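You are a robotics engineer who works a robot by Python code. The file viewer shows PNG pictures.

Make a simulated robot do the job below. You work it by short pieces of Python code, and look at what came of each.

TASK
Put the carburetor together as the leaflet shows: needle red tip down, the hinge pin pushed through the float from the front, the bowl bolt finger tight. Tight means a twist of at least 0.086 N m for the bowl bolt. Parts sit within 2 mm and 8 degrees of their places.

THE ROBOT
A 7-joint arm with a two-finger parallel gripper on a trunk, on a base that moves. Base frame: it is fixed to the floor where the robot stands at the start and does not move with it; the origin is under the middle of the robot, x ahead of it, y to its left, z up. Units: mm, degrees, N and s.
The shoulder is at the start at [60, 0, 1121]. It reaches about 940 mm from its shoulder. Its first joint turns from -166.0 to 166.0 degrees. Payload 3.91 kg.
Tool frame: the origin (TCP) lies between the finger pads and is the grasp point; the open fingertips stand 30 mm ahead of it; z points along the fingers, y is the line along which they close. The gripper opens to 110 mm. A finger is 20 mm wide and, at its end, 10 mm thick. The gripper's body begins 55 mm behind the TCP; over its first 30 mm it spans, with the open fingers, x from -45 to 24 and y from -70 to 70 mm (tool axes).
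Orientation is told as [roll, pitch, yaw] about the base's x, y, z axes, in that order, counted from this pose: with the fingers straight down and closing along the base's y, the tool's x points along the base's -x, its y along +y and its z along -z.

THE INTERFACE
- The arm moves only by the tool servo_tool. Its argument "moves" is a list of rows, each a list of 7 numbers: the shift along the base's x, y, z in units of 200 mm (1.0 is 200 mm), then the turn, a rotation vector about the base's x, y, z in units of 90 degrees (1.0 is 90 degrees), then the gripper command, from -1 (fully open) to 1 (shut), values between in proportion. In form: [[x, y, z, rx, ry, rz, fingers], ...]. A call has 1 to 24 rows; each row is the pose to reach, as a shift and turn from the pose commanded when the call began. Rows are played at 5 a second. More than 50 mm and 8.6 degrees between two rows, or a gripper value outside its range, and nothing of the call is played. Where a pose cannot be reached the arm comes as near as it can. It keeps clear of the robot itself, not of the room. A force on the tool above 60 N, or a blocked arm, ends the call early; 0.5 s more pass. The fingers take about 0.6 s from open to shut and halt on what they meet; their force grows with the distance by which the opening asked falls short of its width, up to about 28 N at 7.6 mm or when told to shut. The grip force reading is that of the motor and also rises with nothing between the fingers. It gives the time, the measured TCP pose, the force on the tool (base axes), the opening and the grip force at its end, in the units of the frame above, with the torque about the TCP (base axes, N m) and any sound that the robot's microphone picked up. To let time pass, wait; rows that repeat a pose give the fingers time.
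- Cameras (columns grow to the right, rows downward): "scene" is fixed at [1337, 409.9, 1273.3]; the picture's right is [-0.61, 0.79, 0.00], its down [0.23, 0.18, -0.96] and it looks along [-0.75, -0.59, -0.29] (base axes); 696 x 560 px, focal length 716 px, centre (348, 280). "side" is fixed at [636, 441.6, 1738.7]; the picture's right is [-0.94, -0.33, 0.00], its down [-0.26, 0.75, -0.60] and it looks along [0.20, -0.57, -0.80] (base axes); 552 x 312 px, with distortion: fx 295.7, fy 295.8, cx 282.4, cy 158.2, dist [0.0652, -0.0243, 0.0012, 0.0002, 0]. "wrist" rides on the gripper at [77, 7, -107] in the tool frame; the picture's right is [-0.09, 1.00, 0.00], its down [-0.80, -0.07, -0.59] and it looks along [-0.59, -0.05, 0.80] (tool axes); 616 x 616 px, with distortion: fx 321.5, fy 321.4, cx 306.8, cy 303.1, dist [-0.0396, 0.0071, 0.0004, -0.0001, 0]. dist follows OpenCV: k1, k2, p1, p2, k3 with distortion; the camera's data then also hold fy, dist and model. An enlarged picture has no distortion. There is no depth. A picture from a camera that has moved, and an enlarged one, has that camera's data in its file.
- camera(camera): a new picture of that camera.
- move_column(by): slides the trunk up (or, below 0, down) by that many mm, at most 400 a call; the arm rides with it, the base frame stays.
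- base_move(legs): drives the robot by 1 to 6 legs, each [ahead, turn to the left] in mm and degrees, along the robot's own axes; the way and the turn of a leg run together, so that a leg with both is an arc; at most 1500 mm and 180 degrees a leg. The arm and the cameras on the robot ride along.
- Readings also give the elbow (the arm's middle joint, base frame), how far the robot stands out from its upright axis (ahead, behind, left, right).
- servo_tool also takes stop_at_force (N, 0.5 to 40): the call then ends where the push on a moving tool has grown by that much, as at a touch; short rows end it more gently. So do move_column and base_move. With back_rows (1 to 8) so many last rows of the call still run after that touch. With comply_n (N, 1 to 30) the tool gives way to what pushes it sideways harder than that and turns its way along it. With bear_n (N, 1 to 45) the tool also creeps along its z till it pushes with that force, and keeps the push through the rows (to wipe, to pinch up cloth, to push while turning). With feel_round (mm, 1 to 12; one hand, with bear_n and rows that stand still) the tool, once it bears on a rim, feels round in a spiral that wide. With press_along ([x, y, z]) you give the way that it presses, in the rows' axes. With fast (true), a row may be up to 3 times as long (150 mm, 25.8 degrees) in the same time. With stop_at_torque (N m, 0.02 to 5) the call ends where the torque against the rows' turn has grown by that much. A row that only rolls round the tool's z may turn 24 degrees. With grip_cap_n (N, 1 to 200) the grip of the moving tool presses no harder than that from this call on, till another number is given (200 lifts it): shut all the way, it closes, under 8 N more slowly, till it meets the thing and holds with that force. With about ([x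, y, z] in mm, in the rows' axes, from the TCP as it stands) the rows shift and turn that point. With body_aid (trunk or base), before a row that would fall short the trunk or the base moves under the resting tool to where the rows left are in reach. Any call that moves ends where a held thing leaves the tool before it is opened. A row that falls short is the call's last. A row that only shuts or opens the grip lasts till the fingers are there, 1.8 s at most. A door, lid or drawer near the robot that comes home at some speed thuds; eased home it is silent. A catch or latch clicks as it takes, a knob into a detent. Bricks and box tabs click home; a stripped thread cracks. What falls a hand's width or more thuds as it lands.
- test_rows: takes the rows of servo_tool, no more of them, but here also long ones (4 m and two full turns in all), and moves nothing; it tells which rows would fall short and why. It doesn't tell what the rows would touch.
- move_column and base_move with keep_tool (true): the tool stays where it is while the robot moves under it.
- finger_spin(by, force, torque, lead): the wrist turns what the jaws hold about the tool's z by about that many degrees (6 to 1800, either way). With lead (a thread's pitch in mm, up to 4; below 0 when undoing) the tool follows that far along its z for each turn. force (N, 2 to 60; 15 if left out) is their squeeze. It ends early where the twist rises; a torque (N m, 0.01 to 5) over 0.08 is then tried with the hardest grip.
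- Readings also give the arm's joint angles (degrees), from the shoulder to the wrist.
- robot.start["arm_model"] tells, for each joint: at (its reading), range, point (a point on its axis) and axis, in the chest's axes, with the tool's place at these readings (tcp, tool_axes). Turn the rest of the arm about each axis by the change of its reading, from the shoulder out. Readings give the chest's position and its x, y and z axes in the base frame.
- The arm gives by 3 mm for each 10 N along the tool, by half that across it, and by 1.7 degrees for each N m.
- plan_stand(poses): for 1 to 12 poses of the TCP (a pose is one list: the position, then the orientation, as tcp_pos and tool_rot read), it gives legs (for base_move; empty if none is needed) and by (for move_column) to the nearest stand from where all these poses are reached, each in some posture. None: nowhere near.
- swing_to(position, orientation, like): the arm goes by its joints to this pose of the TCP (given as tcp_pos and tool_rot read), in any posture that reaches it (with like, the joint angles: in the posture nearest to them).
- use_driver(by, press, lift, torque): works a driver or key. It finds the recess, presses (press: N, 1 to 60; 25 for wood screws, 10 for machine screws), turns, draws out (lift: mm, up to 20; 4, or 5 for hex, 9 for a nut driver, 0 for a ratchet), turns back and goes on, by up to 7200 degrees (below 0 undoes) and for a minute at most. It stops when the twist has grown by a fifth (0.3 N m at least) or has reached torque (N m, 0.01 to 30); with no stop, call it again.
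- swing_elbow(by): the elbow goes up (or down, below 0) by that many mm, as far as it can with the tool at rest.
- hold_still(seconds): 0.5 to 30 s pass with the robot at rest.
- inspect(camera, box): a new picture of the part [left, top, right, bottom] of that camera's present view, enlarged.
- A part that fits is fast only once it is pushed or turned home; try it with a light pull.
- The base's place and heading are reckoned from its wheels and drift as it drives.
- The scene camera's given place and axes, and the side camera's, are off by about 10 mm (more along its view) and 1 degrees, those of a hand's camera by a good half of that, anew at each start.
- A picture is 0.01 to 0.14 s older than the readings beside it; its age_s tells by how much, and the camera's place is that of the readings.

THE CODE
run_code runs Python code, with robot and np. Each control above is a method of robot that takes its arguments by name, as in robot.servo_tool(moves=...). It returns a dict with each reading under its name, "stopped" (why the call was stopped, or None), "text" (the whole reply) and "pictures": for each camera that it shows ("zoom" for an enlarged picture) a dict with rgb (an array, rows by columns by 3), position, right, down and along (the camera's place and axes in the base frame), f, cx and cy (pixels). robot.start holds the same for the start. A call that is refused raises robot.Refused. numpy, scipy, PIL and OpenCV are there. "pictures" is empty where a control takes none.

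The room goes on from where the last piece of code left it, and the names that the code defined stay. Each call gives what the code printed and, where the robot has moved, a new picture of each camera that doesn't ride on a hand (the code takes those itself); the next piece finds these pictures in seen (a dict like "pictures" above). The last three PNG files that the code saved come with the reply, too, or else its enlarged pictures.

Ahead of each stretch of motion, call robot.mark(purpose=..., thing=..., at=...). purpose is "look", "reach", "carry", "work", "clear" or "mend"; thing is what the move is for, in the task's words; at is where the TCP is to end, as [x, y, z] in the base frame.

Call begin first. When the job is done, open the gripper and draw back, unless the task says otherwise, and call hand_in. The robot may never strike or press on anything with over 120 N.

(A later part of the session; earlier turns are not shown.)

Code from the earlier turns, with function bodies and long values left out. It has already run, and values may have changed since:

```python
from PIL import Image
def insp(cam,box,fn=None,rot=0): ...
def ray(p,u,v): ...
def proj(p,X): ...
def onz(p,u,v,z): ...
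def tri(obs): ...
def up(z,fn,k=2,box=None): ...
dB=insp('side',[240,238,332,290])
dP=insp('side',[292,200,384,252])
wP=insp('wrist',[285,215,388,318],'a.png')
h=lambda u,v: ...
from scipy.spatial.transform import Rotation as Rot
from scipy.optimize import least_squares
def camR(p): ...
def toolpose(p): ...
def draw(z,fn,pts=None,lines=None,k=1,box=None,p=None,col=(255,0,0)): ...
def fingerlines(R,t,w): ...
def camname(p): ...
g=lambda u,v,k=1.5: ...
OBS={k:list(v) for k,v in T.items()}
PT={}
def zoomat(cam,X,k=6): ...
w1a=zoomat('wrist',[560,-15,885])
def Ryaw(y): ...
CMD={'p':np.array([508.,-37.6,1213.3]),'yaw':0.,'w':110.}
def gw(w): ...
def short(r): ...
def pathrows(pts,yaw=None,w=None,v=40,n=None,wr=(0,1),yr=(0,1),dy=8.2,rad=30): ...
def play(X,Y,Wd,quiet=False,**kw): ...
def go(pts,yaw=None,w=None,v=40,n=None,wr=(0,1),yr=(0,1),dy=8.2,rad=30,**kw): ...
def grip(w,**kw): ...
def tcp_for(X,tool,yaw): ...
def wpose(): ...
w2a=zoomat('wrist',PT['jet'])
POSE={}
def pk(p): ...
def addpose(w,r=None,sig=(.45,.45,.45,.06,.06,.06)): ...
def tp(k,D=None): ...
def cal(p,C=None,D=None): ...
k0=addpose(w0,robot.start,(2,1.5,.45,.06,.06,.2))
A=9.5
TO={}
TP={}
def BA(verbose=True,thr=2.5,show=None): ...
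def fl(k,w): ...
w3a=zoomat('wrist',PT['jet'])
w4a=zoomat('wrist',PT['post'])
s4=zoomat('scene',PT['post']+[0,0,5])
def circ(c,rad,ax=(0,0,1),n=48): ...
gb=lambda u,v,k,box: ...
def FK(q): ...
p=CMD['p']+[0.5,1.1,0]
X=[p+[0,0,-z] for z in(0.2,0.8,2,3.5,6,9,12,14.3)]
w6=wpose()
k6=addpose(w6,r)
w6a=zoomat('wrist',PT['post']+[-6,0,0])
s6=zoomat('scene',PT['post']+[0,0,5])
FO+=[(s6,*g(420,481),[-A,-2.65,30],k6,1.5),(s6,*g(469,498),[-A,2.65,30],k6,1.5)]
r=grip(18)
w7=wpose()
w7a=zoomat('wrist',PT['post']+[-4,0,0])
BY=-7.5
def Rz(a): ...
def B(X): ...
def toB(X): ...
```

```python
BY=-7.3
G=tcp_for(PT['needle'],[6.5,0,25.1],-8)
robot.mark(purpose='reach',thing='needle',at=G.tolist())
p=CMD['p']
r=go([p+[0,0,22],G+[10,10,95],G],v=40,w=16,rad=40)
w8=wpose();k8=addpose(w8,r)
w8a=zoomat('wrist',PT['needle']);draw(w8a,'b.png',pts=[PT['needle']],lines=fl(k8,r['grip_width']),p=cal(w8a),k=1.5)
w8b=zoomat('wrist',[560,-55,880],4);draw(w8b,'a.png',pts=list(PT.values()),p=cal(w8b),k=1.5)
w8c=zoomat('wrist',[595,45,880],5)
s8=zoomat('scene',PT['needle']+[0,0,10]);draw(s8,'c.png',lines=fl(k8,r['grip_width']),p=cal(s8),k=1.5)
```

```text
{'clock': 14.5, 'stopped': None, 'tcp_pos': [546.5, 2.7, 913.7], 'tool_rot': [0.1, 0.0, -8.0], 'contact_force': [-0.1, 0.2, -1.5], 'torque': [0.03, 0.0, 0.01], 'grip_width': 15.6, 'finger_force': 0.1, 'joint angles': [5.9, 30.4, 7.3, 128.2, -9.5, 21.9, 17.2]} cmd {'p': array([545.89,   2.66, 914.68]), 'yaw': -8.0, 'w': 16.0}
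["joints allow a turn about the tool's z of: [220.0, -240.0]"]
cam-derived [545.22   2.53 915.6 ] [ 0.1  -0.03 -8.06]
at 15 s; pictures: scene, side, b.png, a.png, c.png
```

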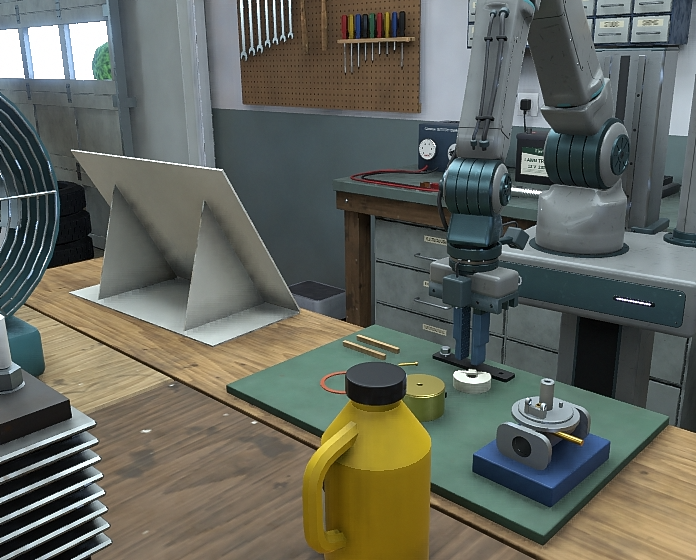

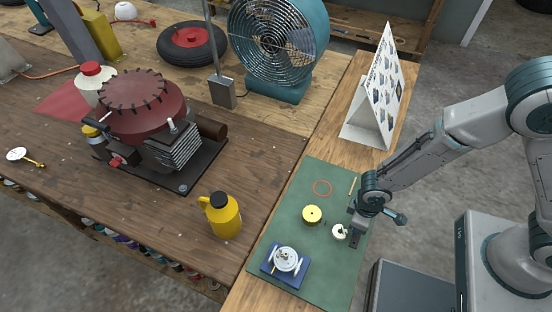

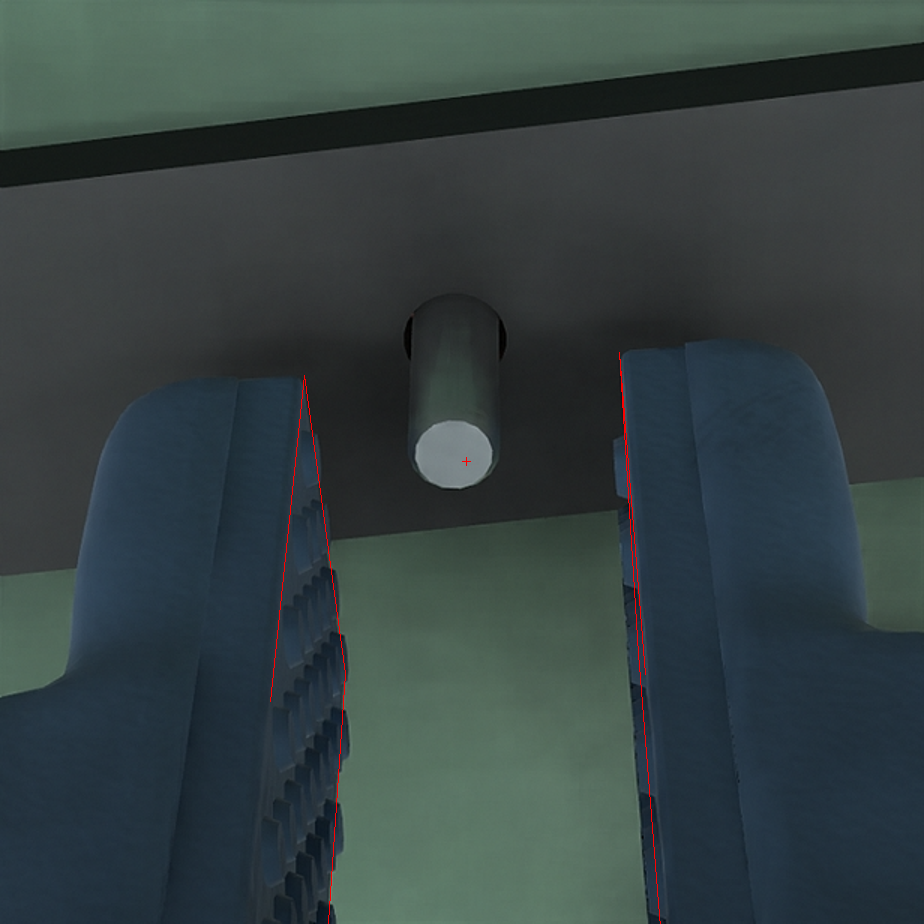

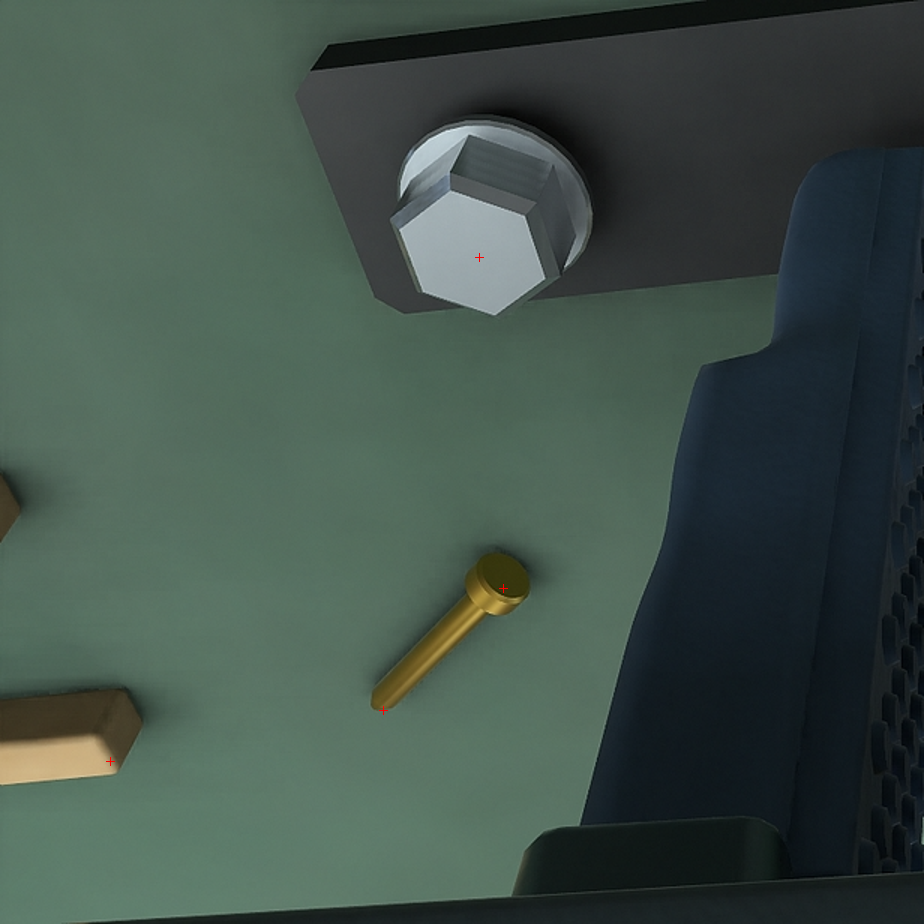

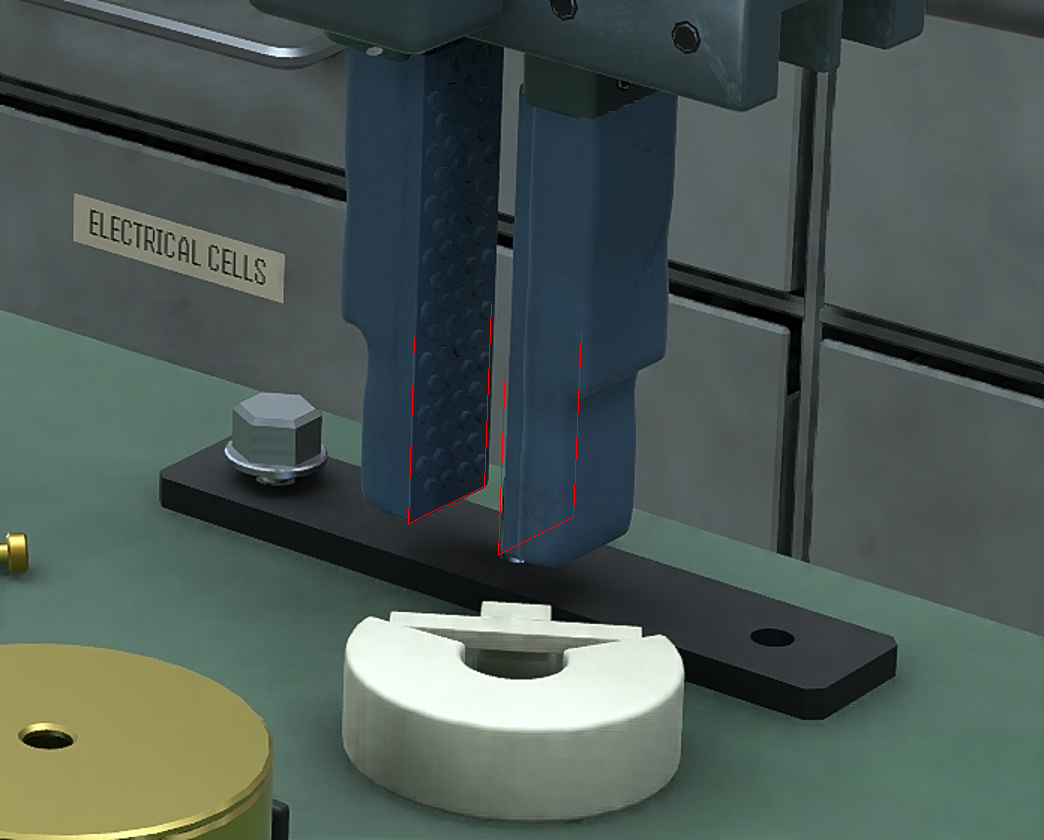

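```python
OBS['needle'].append((w8a,*g(453.5,454.5)));OBS['bolt'].append((w8b,*g(472,253)));OBS['pinhead'].append((w8b,*g(498,583),1.5));OBS['pintip'].append((w8b,*g(377,706),2));OBS['st2'].append((w8b,*g(107,754),2))
FO+=[(s8,*g(408,522),[-A,-8.3,30],k8,1.5),(s8,*g(486,485),[A,-8.3,30],k8,1.5),(s8,*g(499,552),[-A,8.3,30],k8,1.5)]
BA(show=['needle'])
R,t=tp(k8);e=R.T@(PT['needle']-t);print('needle in tool',e)
```

```text
finger wrist [-9.5, -55.5, 30] [-0.78 -4.9 ]
  finger wrist [9.5, 11.6, 30] [-4.74  0.99]
  finger wrist [9.5, 2.65, 30] [-4.21  1.44]
{'wrist': array([ 0.02, -4.99,  0.13,  0.14,  0.75, -0.11]), 'scene': array([  3.55,  -3.72, -15.51,  -0.45,  -0.1 ,   0.94]), 'side': array([ 1.53, -0.58,  5.43,  0.11,  0.15,  0.01])} [0.27 0.29 0.2  0.1  0.09 0.07] rms 0.5432788511568016
pose [ 719.98  175.72 1014.29] [-0.24 -0.01 -0.25  0.01  0.01 -0.01]
pose [720.92 177.28 999.75] [-0.09  0.09  0.08  0.    0.   -0.  ]
pose [721.07 177.51 999.31] [ 0.01  0.02 -0.17  0.   -0.01  0.  ]
pose [546.07   3.   914.91] [ 0.21  0.39  0.26 -0.01 -0.01  0.01]
needle [539.36   3.38 889.39] [0.3  0.26 0.33]
tool jetbot [ 5.94  0.17 44.5 ] [0.14 0.1  0.21]
needle in tool [ 6.71 -0.6  25.52]
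at 15 s; pictures: none, as the robot has not moved
```

```python
p=CMD['p']+R@np.array([0.1,-0.6,0.3])
r=play([p,p,p,p],[-8]*4,[12,0,0,0])
w9=wpose();k9=addpose(w9,r);w9a=zoomat('wrist',PT['needle']);draw(w9a,'a.png',pts=[PT['needle']],lines=fl(k9,r['grip_width']),p=cal(w9a),k=1.5)
if r['grip_width']>2:
    SEAT=B([12.1,0,-21.8])
    G=tcp_for(SEAT,[6.6,0,43],-8)
    robot.mark(purpose='carry',thing='needle',at=(G-[0,0,4]).tolist())
    r=go([p+[0,0,60],[650,110,1035],G+[0,0,48],G+[0.7,0,12]],v=35,rad=35)
    w10=wpose();k10=addpose(w10,r)
    w10a=zoomat('wrist',PT['post']+[-2,0,0]);draw(w10a,'b.png',pts=[PT[k] for k in('post','stop','stop2')],p=cal(w10a),k=1.5)
    s10=zoomat('scene',PT['post']+[0,0,5]);draw(s10,'c.png',k=3,box=[180,230,480,530])
```

```text
{'clock': 15.7, 'stopped': None, 'tcp_pos': [546.1, 2.9, 915.4], 'tool_rot': [0.1, 0.0, -8.0], 'contact_force': [-0.4, -0.2, 0.9], 'torque': [-0.03, 0.0, 0.01], 'grip_width': 3.8, 'finger_force': 27.8, 'joint angles': [6.1, 30.3, 7.3, 128.3, -9.6, 21.9, 17.1]} cmd {'p': array([545.71,   2.08, 914.38]), 'yaw': -8.0, 'w': 0.0}
['mean force: [0.12, 0.41, -0.08]', "joints allow a turn about the tool's z of: [220.0, -240.0]"]
cam-derived [544.65   1.92 915.38] [ 0.18 -0.02 -7.96]
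{'clock': 19.0, 'stopped': None, 'tcp_pos': [734.9, 176.6, 1001.7], 'tool_rot': [0.1, 0.0, -8.0], 'contact_force': [0.6, -0.4, 0.8], 'torque': [-0.03, 0.0, -0.01], 'grip_width': 3.8, 'finger_force': 28.0, 'joint angles': [-9.8, 44.3, 11.5, 80.0, -9.5, 56.5, 31.3]} cmd {'p': array([ 733.85,  175.56, 1001.28]), 'yaw': -8.0, 'w': 0.0}
["joints allow a turn about the tool's z of: [180.0, -230.0]"]
cam-derived [ 734.57  176.59 1001.04] [ 0.08 -0.06 -8.06]
at 19 s; pictures: scene, side, a.png, b.png, c.png
```

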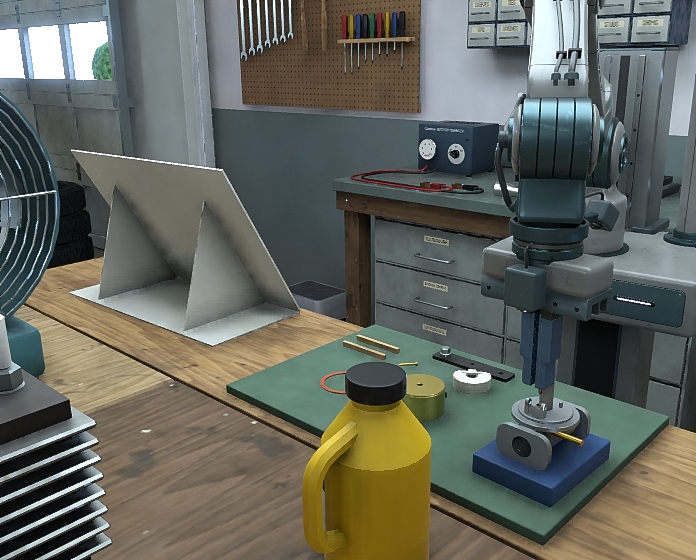

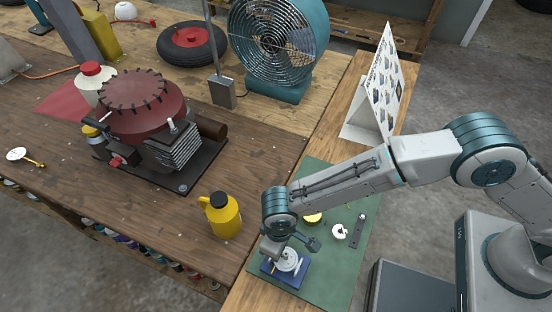

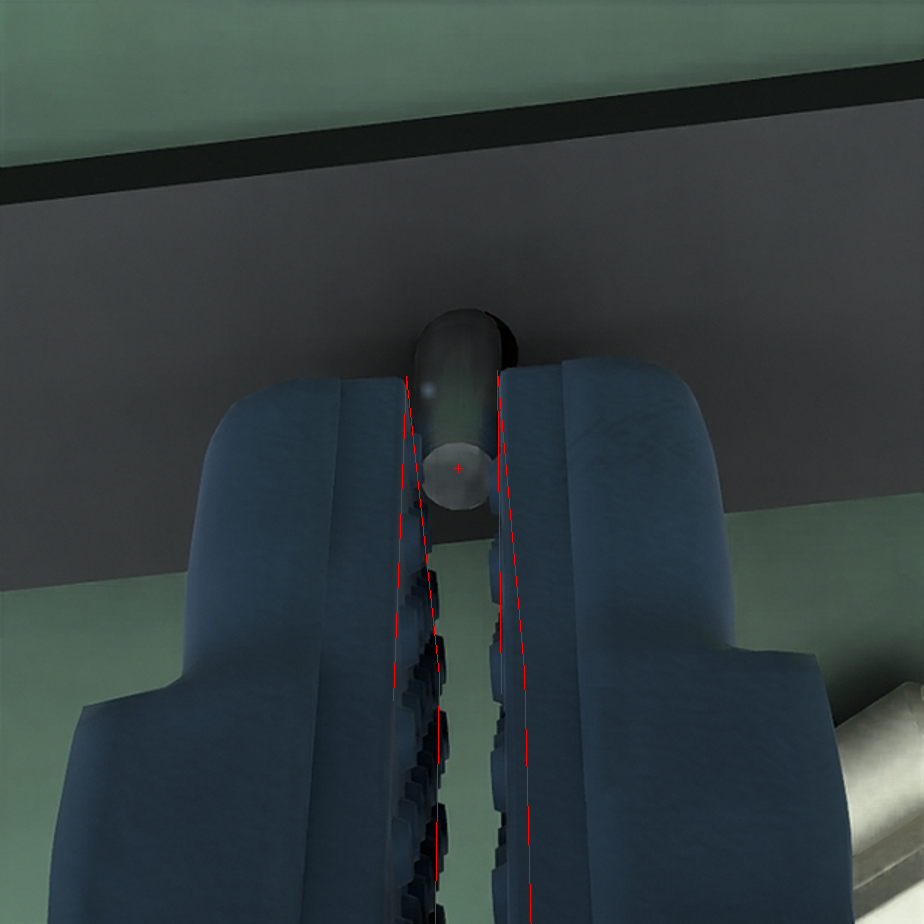

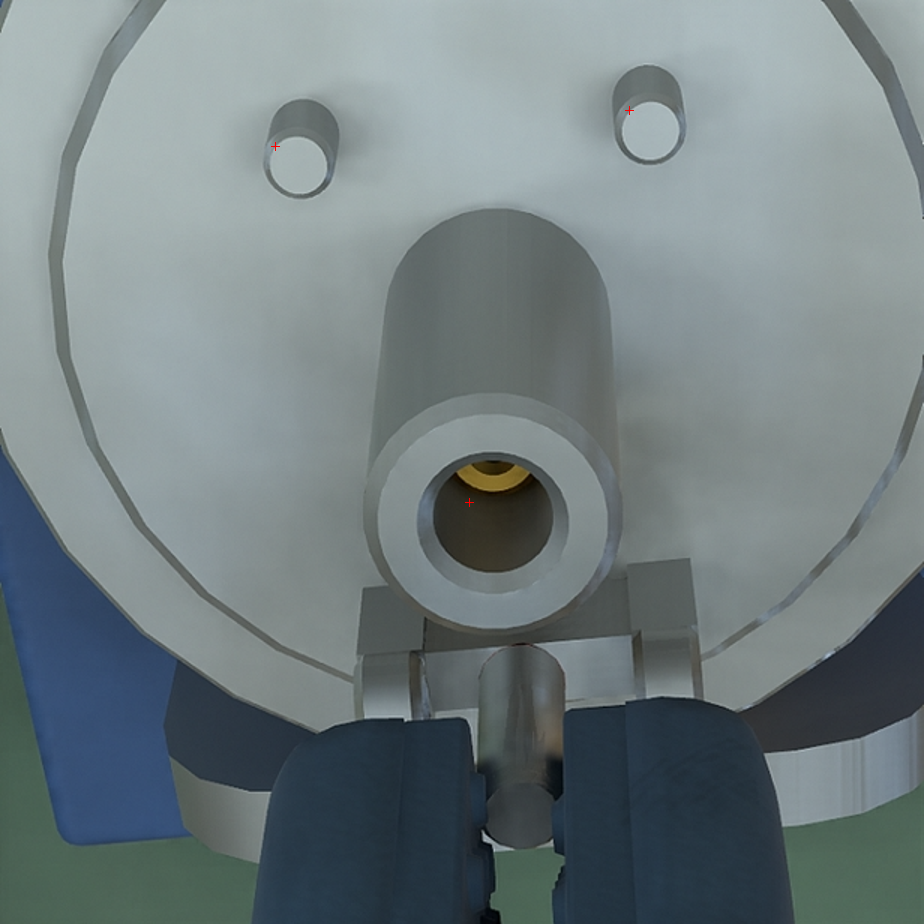

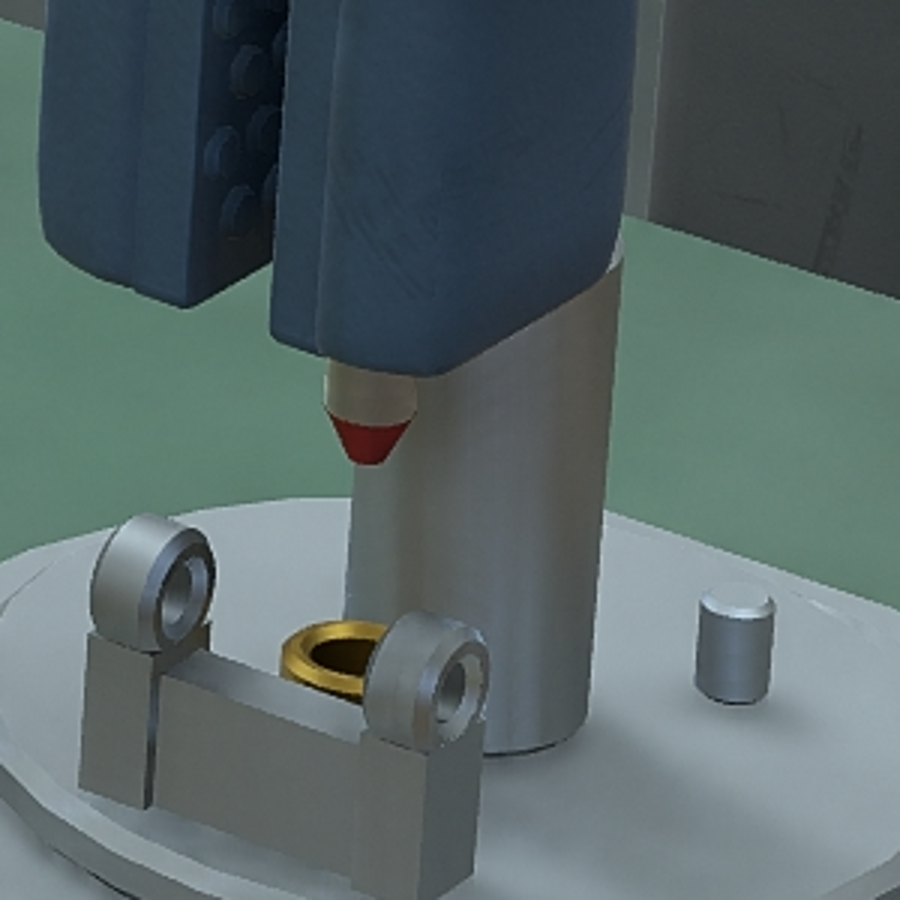

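```python
for k in POSE:
    if k!=k0: POSE[k]['sig']=np.array([.7,.7,.6,.07,.07,.08])
addpose.__defaults__=(None,(.7,.7,.6,.07,.07,.08))
OBS['stop'].append((w10a,*g(650.5,130.5)));OBS['stop2'].append((w10a,*g(298,165)));OBS['post'].append((w10a,*g(493,523)))
bx=[180,230]
FO+=[(s10,*gb(185,311,3,bx),[-A,-2.4,30],k10,1.5),(s10,*gb(269,341,3,bx),[-A,2.4,30],k10,1.5)]
TO['nsh']=[(w10a,*g(522,682),k10,1),(s10,*gb(370,409,3,bx),k10,1)]
BA(show=['post','seat'])
R,t=tp(k10);ns=R@TP['nsh']+t;print('shoulder in body',toB(ns),'seat',toB(PT['seat']))
nt=onz(cal(w10a),*g(520,815),ns[2]+14.7);print('top in tool',R.T@(nt-t))
SEAT=B([12.0,0,-21.8])
L=[circ(SEAT,3.05),circ(SEAT-[0,0,.5],3.9),circ(ns,2.4),circ(ns-[0,0,3],.8),circ(PT['post'],3.9)]+[circ(B([19.8,y,-17.5]),rr,Rz(BY)@[0,1,0]) for y in(-6.5,10.5) for rr in(2.3,)]
draw(s10,'a.png',lines=L,p=cal(s10),k=5,box=[190,330,370,510])
draw(dB,'b.png',lines=L,p=cal(dB),k=9,box=[205,55,305,145])
```

```text
finger wrist [-9.5, -55.5, 30] [-0.99 -4.46]
  finger wrist [9.5, 11.6, 30] [-4.8   1.03]
  finger wrist [9.5, 2.65, 30] [-4.28  1.53]
{'wrist': array([-0.05, -4.98,  0.15,  0.15,  0.77, -0.08]), 'scene': array([  3.46,  -2.23, -14.89,  -0.37,  -0.08,   0.88]), 'side': array([ 0.28, -1.3 ,  5.66,  0.05,  0.21, -0.01])} [0.31 0.36 0.21 0.13 0.11 0.08] rms 0.5296094225819699
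pose [721.26 177.61 999.3 ] [ 0.19  0.12 -0.18  0.   -0.01  0.  ]
pose [546.09   3.2  915.01] [ 0.23  0.59  0.36 -0.01 -0.01  0.01]
pose [545.37   2.41 915.39] [-0. -0.  0.  0. -0.  0.]
pose [ 733.47  175.78 1001.71] [-1.26 -0.81  0.33 -0.   -0.01 -0.02]
post [714.87 178.11 967.95] [0.34 0.3  0.3 ]
seat [726.93 176.08 946.12] [0.59 0.39 0.43]
tool jetbot [ 5.94  0.19 44.52] [0.15 0.1  0.21]
tool nsh [ 6.   -0.03 40.35] [0.15 0.1  0.22]
shoulder in body [12.77  0.17 -6.6 ] seat [ 12.21  -0.48 -21.83]
top in tool [ 5.9  -0.06 25.65]
at 19 s; pictures: a.png, b.png
```

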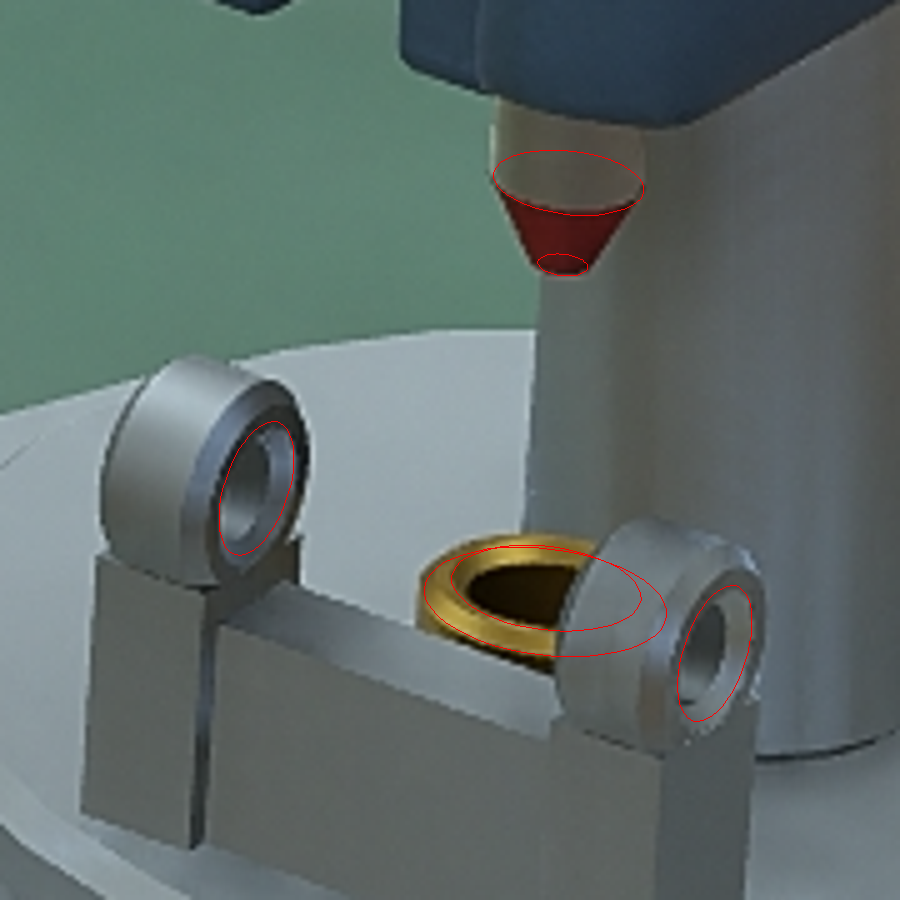

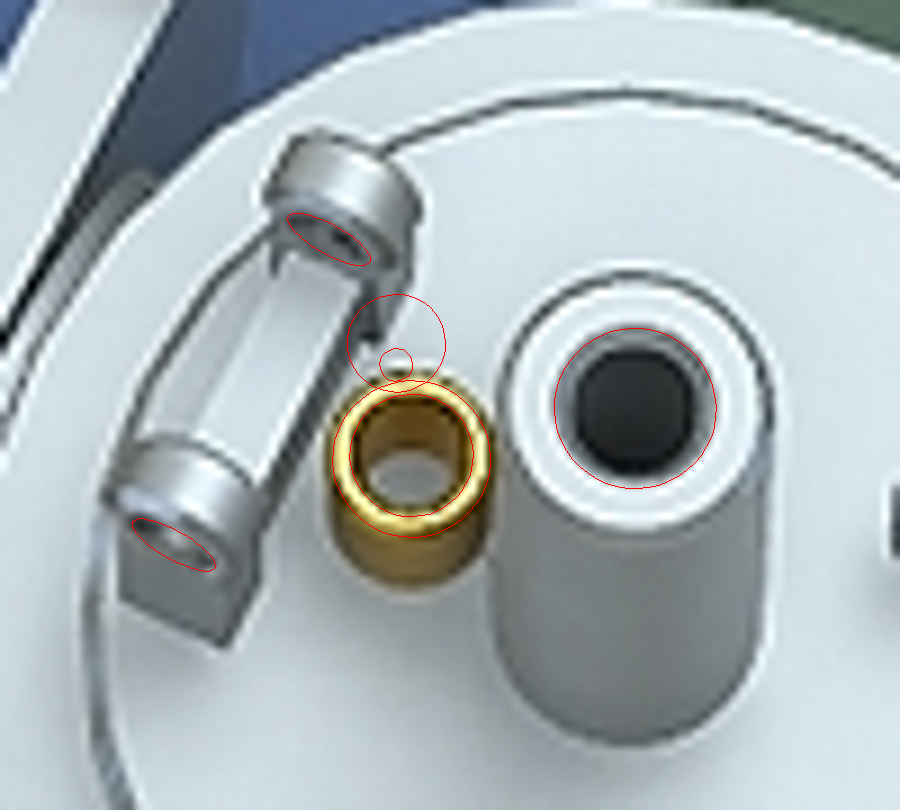

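```python
p=CMD['p']+Rz(BY)@[-0.7,-0.1,0]
X=[p+[0,0,-z] for z in(2,6,10,13)]
r=play(X,[-8]*4,[0]*4,stop_at_force=4)
w11=wpose();k11=addpose(w11,r)
w11a=zoomat('wrist',PT['post']+[-2,0,0]);draw(w11a,'b.png',pts=[PT[k] for k in('post','stop','stop2')],p=cal(w11a),k=1.5)
s11=zoomat('scene',PT['post']+[0,0,5]);draw(s11,'c.png',lines=[circ(SEAT+[0,0,2.2],2.4)],p=cal(s11),k=5,box=[190,330,370,510])
```

```text
{'clock': 20.1, 'stopped': None, 'tcp_pos': [731.9, 175.9, 988.3], 'tool_rot': [0.1, 0.0, -8.0], 'contact_force': [-0.5, -0.3, 0.9], 'torque': [-0.02, -0.01, 0.0], 'grip_width': 3.8, 'finger_force': 28.1, 'joint angles': [-9.9, 45.1, 11.3, 80.8, -9.6, 54.9, 31.5]} cmd {'p': array([733.15, 175.54, 988.28]), 'yaw': -8.0, 'w': 0.0}
["joints allow a turn about the tool's z of: [180.0, -230.0]"]
cam-derived [731.43 175.28 987.88] [ 0.11 -0.08 -8.01]
at 20 s; pictures: scene, side, b.png, c.png
```

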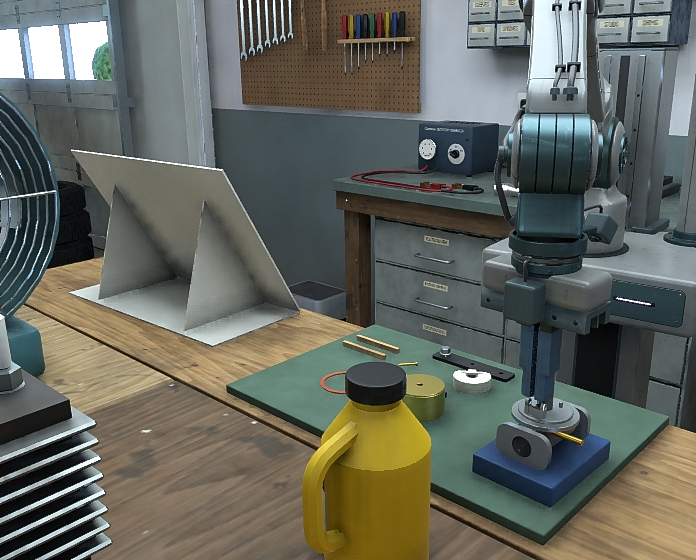

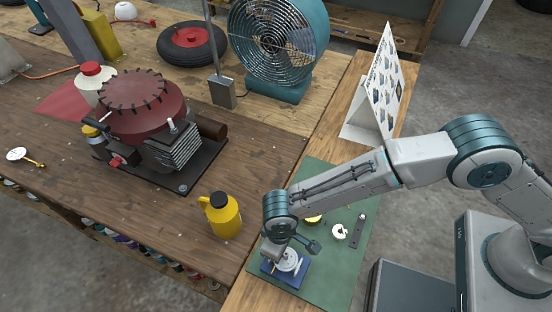

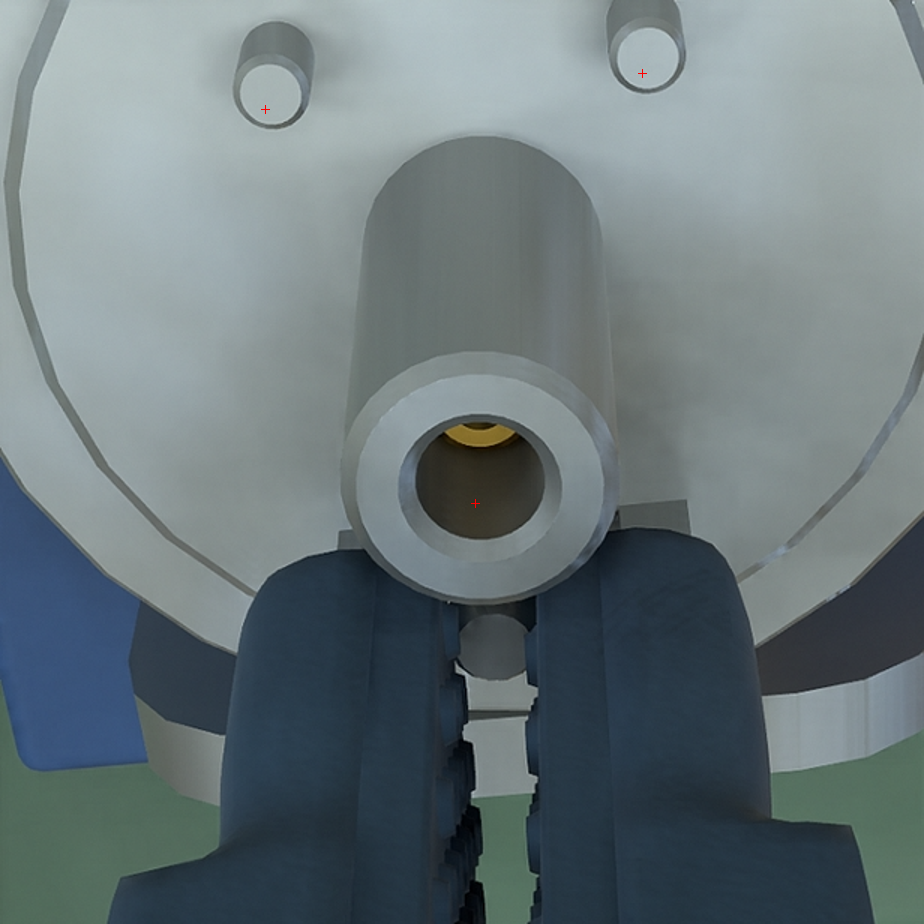

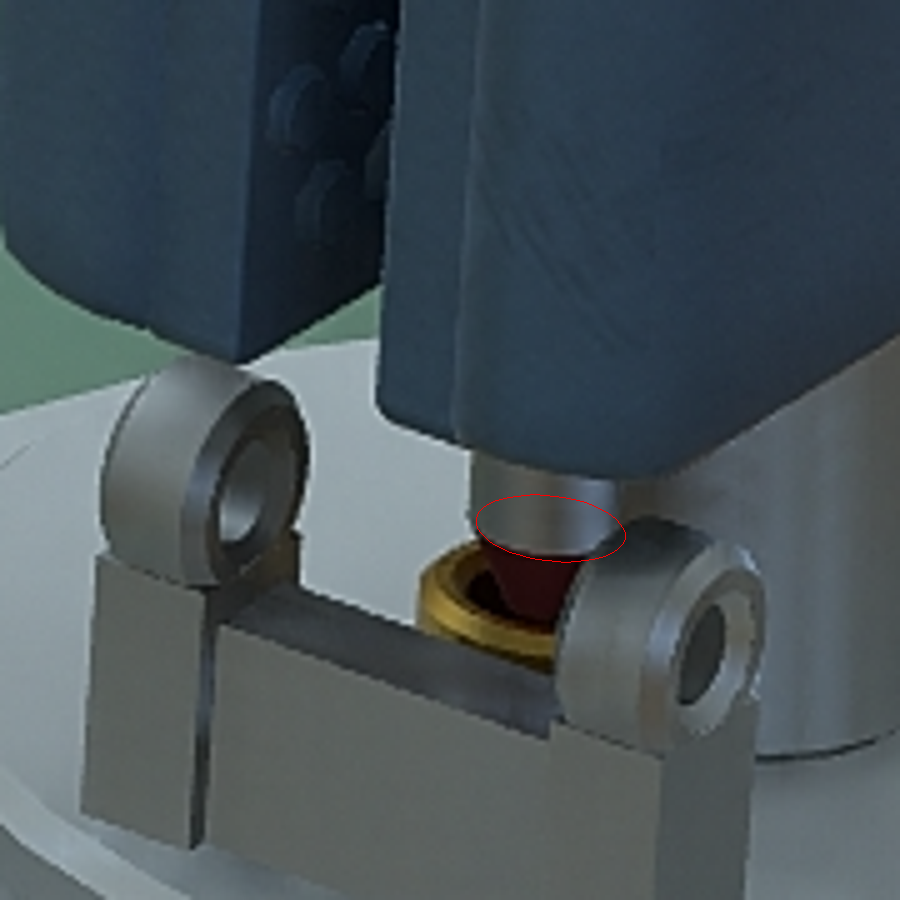

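```python
OBS['stop'].append((w11a,*g(647.5,57.5)));OBS['stop2'].append((w11a,*g(270.5,93.5)));OBS['post'].append((w11a,*g(480.5,486)))
TO['nsh'].append((s11,*gb(546,523,5,[190,330]),k11,1))
BA(show=['post'])
R,t=tp(k11);ns=toB(R@TP['nsh']+t);print('shoulder in body',ns)
if abs(ns[0]-12)<.6 and abs(ns[1])<.6:
    p=CMD['p']+Rz(BY)@[(12-ns[0])*.8,-ns[1]*.8,0];dz=ns[2]+23.5
    r=play([p-[0,0,dz*f] for f in(.3,.7,1)],[-8]*3,[0]*3,stop_at_force=4)
    s12=zoomat('scene',PT['post']+[0,0,5]);draw(s12,'c.png',k=5,box=[190,330,370,510])
```

```text
finger wrist [-9.5, -55.5, 30] [-1.06 -4.5 ]
  finger wrist [9.5, 11.6, 30] [-4.77  1.04]
  finger wrist [9.5, 2.65, 30] [-4.25  1.53]
{'wrist': array([-0.07, -4.94,  0.16,  0.16,  0.78, -0.09]), 'scene': array([  3.62,  -1.98, -14.88,  -0.36,  -0.09,   0.87]), 'side': array([ 0.32, -1.13,  5.75,  0.05,  0.21, -0.03])} [0.31 0.35 0.21 0.13 0.1  0.08] rms 0.5249306135076214
pose [546.05   3.23 915.  ] [ 0.19  0.62  0.35 -0.01 -0.01  0.01]
pose [545.37   2.41 915.39] [-0.  0. -0. -0. -0.  0.]
pose [ 733.38  175.83 1001.61] [-1.36 -0.76  0.24 -0.   -0.01 -0.02]
pose [732.17 175.27 988.5 ] [ 0.5  -0.32  0.41  0.    0.    0.01]
post [714.78 178.16 967.87] [0.32 0.28 0.29]
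tool jetbot [ 5.94  0.19 44.52] [0.14 0.1  0.21]
tool nsh [ 6.03 -0.01 40.32] [0.14 0.1  0.21]
shoulder in body [ 11.62  -0.52 -19.7 ]
{'clock': 21.0, 'stopped': None, 'tcp_pos': [733.2, 174.8, 984.4], 'tool_rot': [0.1, 0.0, -8.0], 'contact_force': [0.1, -0.5, 0.1], 'torque': [-0.03, 0.01, -0.01], 'grip_width': 3.8, 'finger_force': 27.8, 'joint angles': [-9.9, 45.5, 11.2, 80.9, -9.7, 54.5, 31.5]} cmd {'p': array([733.5 , 175.92, 984.48]), 'yaw': -8.0, 'w': 0.0}
["joints allow a turn about the tool's z of: [180.0, -230.0]"]
at 21 s; pictures: scene, side, c.png
```

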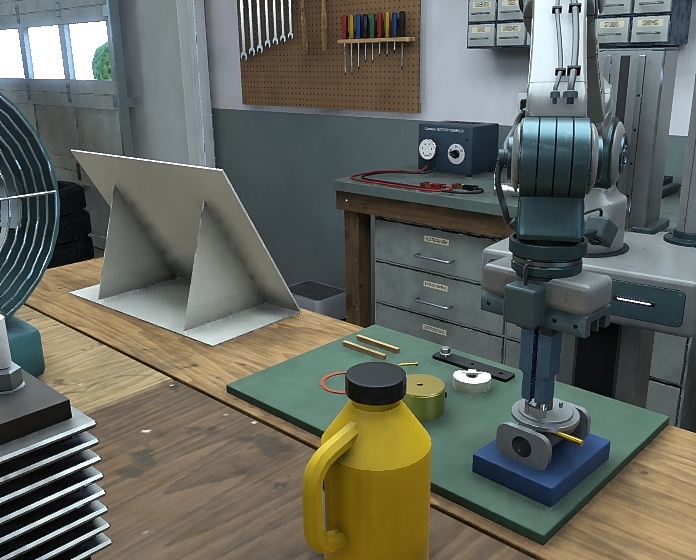

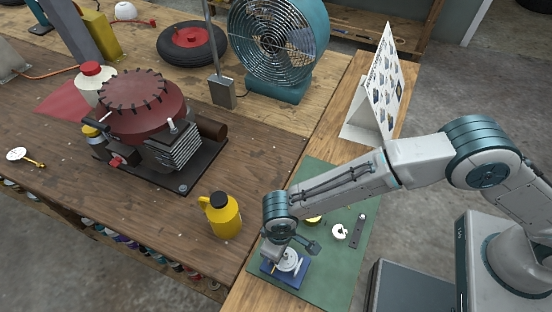

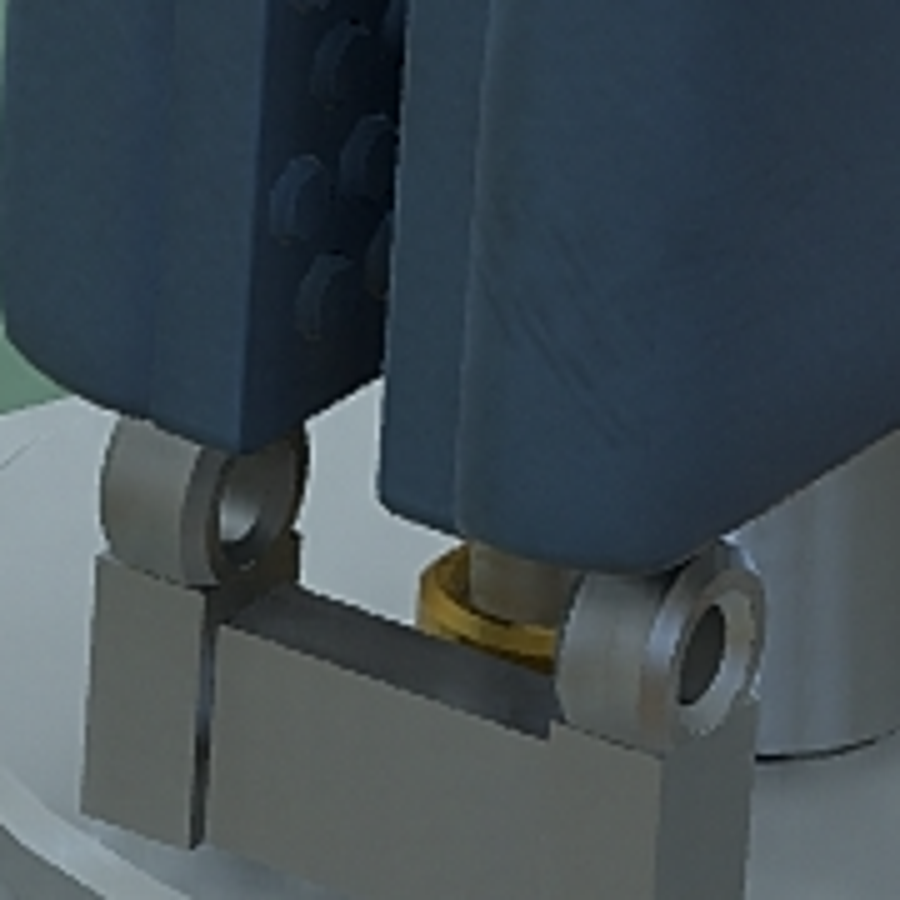

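```python
robot.mark(purpose='clear',thing='needle',at=(CMD['p']+[0,0,35]).tolist())
r=grip(14)
s13=zoomat('scene',PT['post']+[0,0,5]);draw(s13,'c.png',k=4,box=[170,290,390,510])
def tr(*o): 
    X,e=tri([(cal(a[0]),a[1],a[2]) for a in o]);print(X,np.array(e));return X
c1=tr((w1a,*g(615,644)),(s8,*g(391,612)),(dP,*h(607,305)),(wP,342,340))
c2=tr((w1a,*g(823,523)),(s8,*g(641,626)),(dP,*h(646,436)),(wP,465,274),(w3a,*g(429,789)),(w2a,*g(461,747)))
d=c2-c1;print(np.degrees(np.arctan2(d[1],d[0])),np.linalg.norm(d))
zt=(c1[2]+c2[2])/2
def fitc(P):
    P=np.array(P)[:,:2];s=least_squares(lambda x:np.linalg.norm(P-x[:2],axis=1)-x[2],[*P.mean(0),20]);return s.x,s.fun
for z in(884,885,886):
    print(z,fitc([onz(cal(w1a),*g(*uv),z) for uv in[(604,690),(620,735),(668,779),(743,797),(820,776),(881,715),(908,640)]]))
draw(w1a,'a.png',k=3.5,box=[370,300,616,546]);draw(dP,'b.png',k=7,box=[225,130,355,255])
```

```text
{'clock': 21.6, 'stopped': None, 'tcp_pos': [733.2, 174.9, 984.2], 'tool_rot': [0.1, 0.0, -8.0], 'contact_force': [0.5, -1.3, -0.3], 'torque': [0.01, -0.02, -0.03], 'grip_width': 13.5, 'finger_force': 0.1, 'joint angles': [-10.0, 45.5, 11.2, 80.8, -9.7, 54.5, 31.5]} cmd {'p': array([733.5 , 175.92, 984.48]), 'yaw': -8.0, 'w': 14.0}
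['mean force: [-0.17, 0.0, -0.2]', "joints allow a turn about the tool's z of: [180.0, -230.0]"]
[587.64   8.97 886.45] [0.35 0.25 0.39 0.07]
[570.75  40.58 886.08] [0.58 0.55 0.61 0.26 0.87 0.66]
118.12213432730523 35.837467896182375
884 (array([591.43,  30.49,  23.97]), array([-0.16,  0.15,  0.  ,  0.02,  0.1 , -0.3 ,  0.19]))
885 (array([591.05,  30.35,  23.92]), array([-0.16,  0.15,  0.  ,  0.02,  0.1 , -0.3 ,  0.19]))
886 (array([590.67,  30.21,  23.86]), array([-0.16,  0.15,  0.  ,  0.02,  0.1 , -0.3 ,  0.19]))
at 22 s; pictures: scene, side, c.png, a.png, b.png
```

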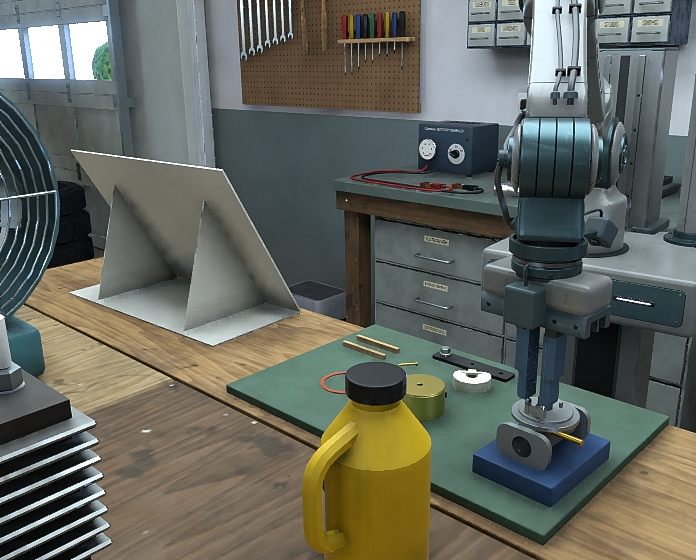

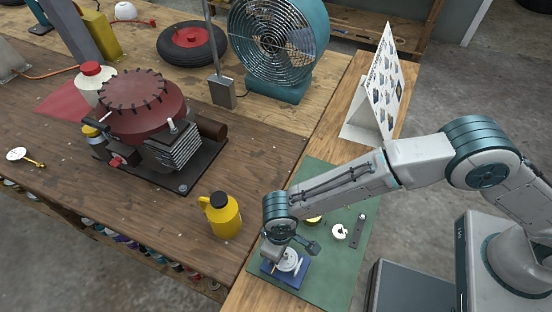

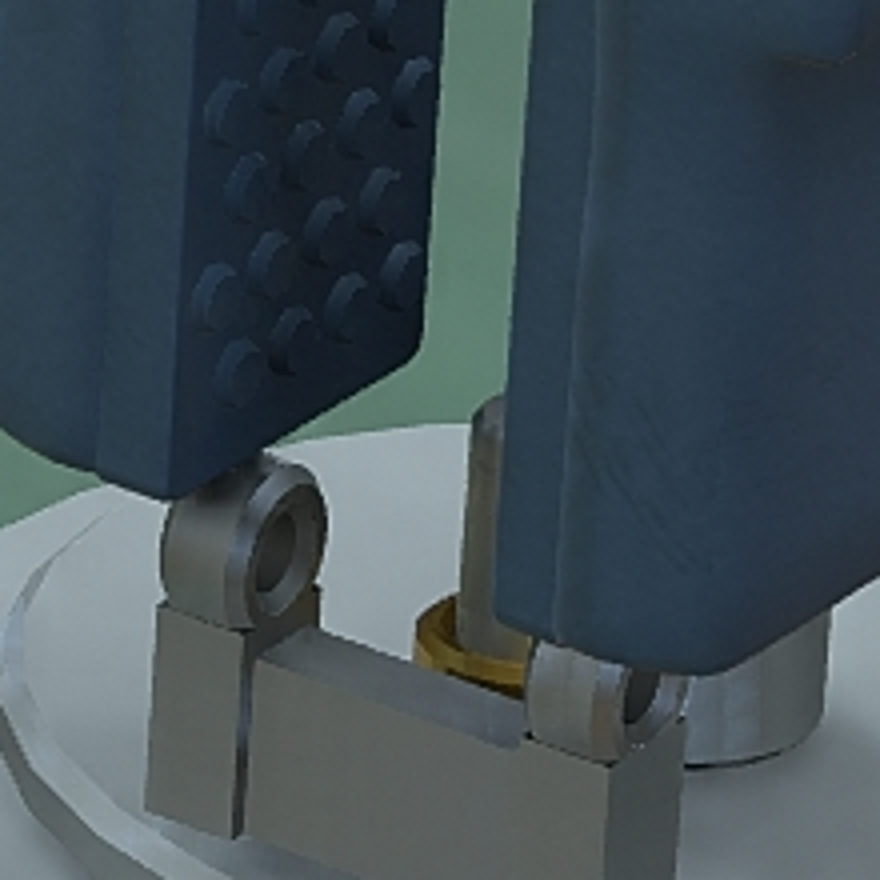

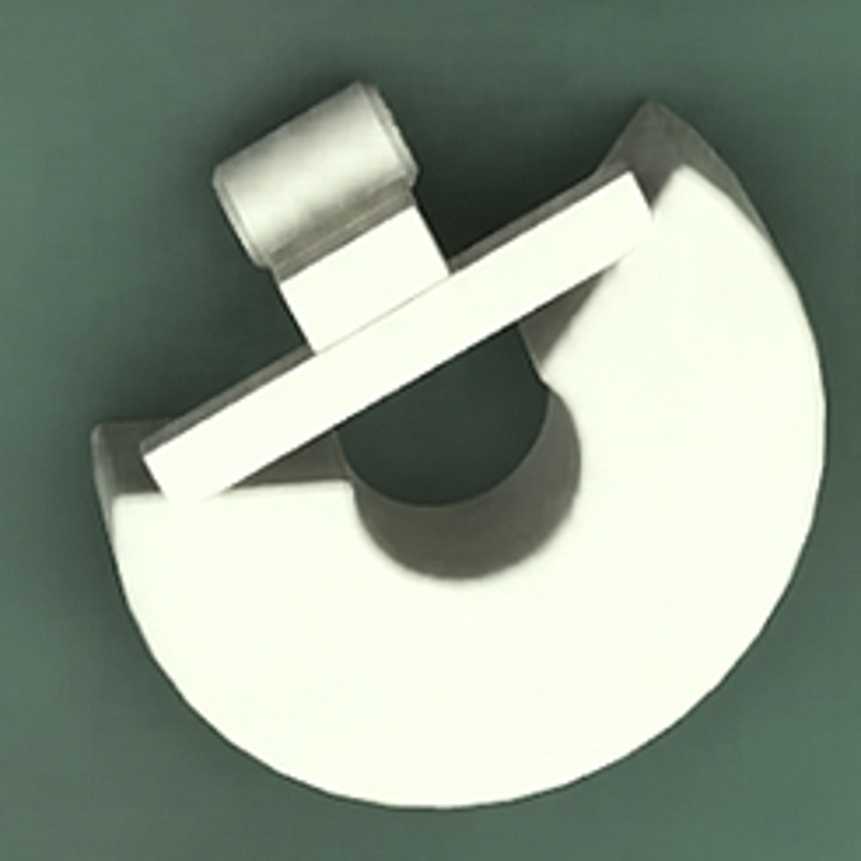

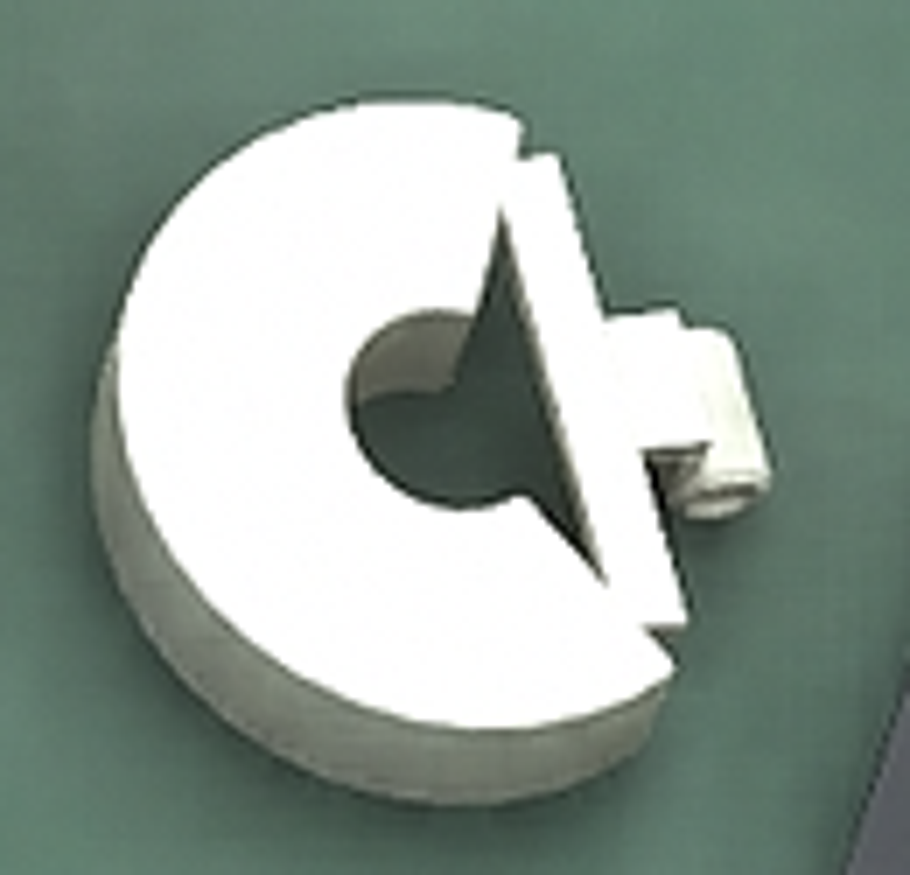

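```python
FC=np.array([590.8,30.3,886.2]);FY=28.1
G=np.array([590.8,30.3,905.8])
robot.mark(purpose='reach',thing='float',at=G.tolist())
p=CMD['p']
r=go([p+[1.5,0,62],G+[0,0,100],G],yaw=FY,w=62,v=40,wr=(.25,.6),yr=(.22,.8),rad=32)
w14=wpose();k14=addpose(w14,r);Image.fromarray(w14['rgb']).save('a.png')
w14a=zoomat('wrist',FC+[-5,-3,-4],4);draw(w14a,'b.png',pts=[c1,c2],lines=[circ(FC,24),circ(FC,7.7)],p=cal(w14a),k=1.5)
s14=zoomat('scene',FC+[0,0,10]);draw(s14,'c.png',lines=fl(k14,r['grip_width']),p=cal(s14),k=1.5)
```

```text
{'clock': 24.4, 'stopped': None, 'tcp_pos': [590.6, 28.4, 905.0], 'tool_rot': [0.3, 0.0, 28.1], 'contact_force': [-0.1, -0.3, 0.2], 'torque': [-0.02, -0.02, -0.01], 'grip_width': 62.5, 'finger_force': 0.1, 'joint angles': [7.7, 36.0, 13.9, 119.5, -18.1, 26.6, -8.1]} cmd {'p': array([590.8,  30.3, 905.8]), 'yaw': 28.1, 'w': 62.0}
["joints allow a turn about the tool's z of: [250.0, -210.0]"]
cam-derived [590.11  30.6  906.58] [ 0.25 -0.1  28.16]
at 24 s; pictures: scene, side, a.png, b.png, c.png
```

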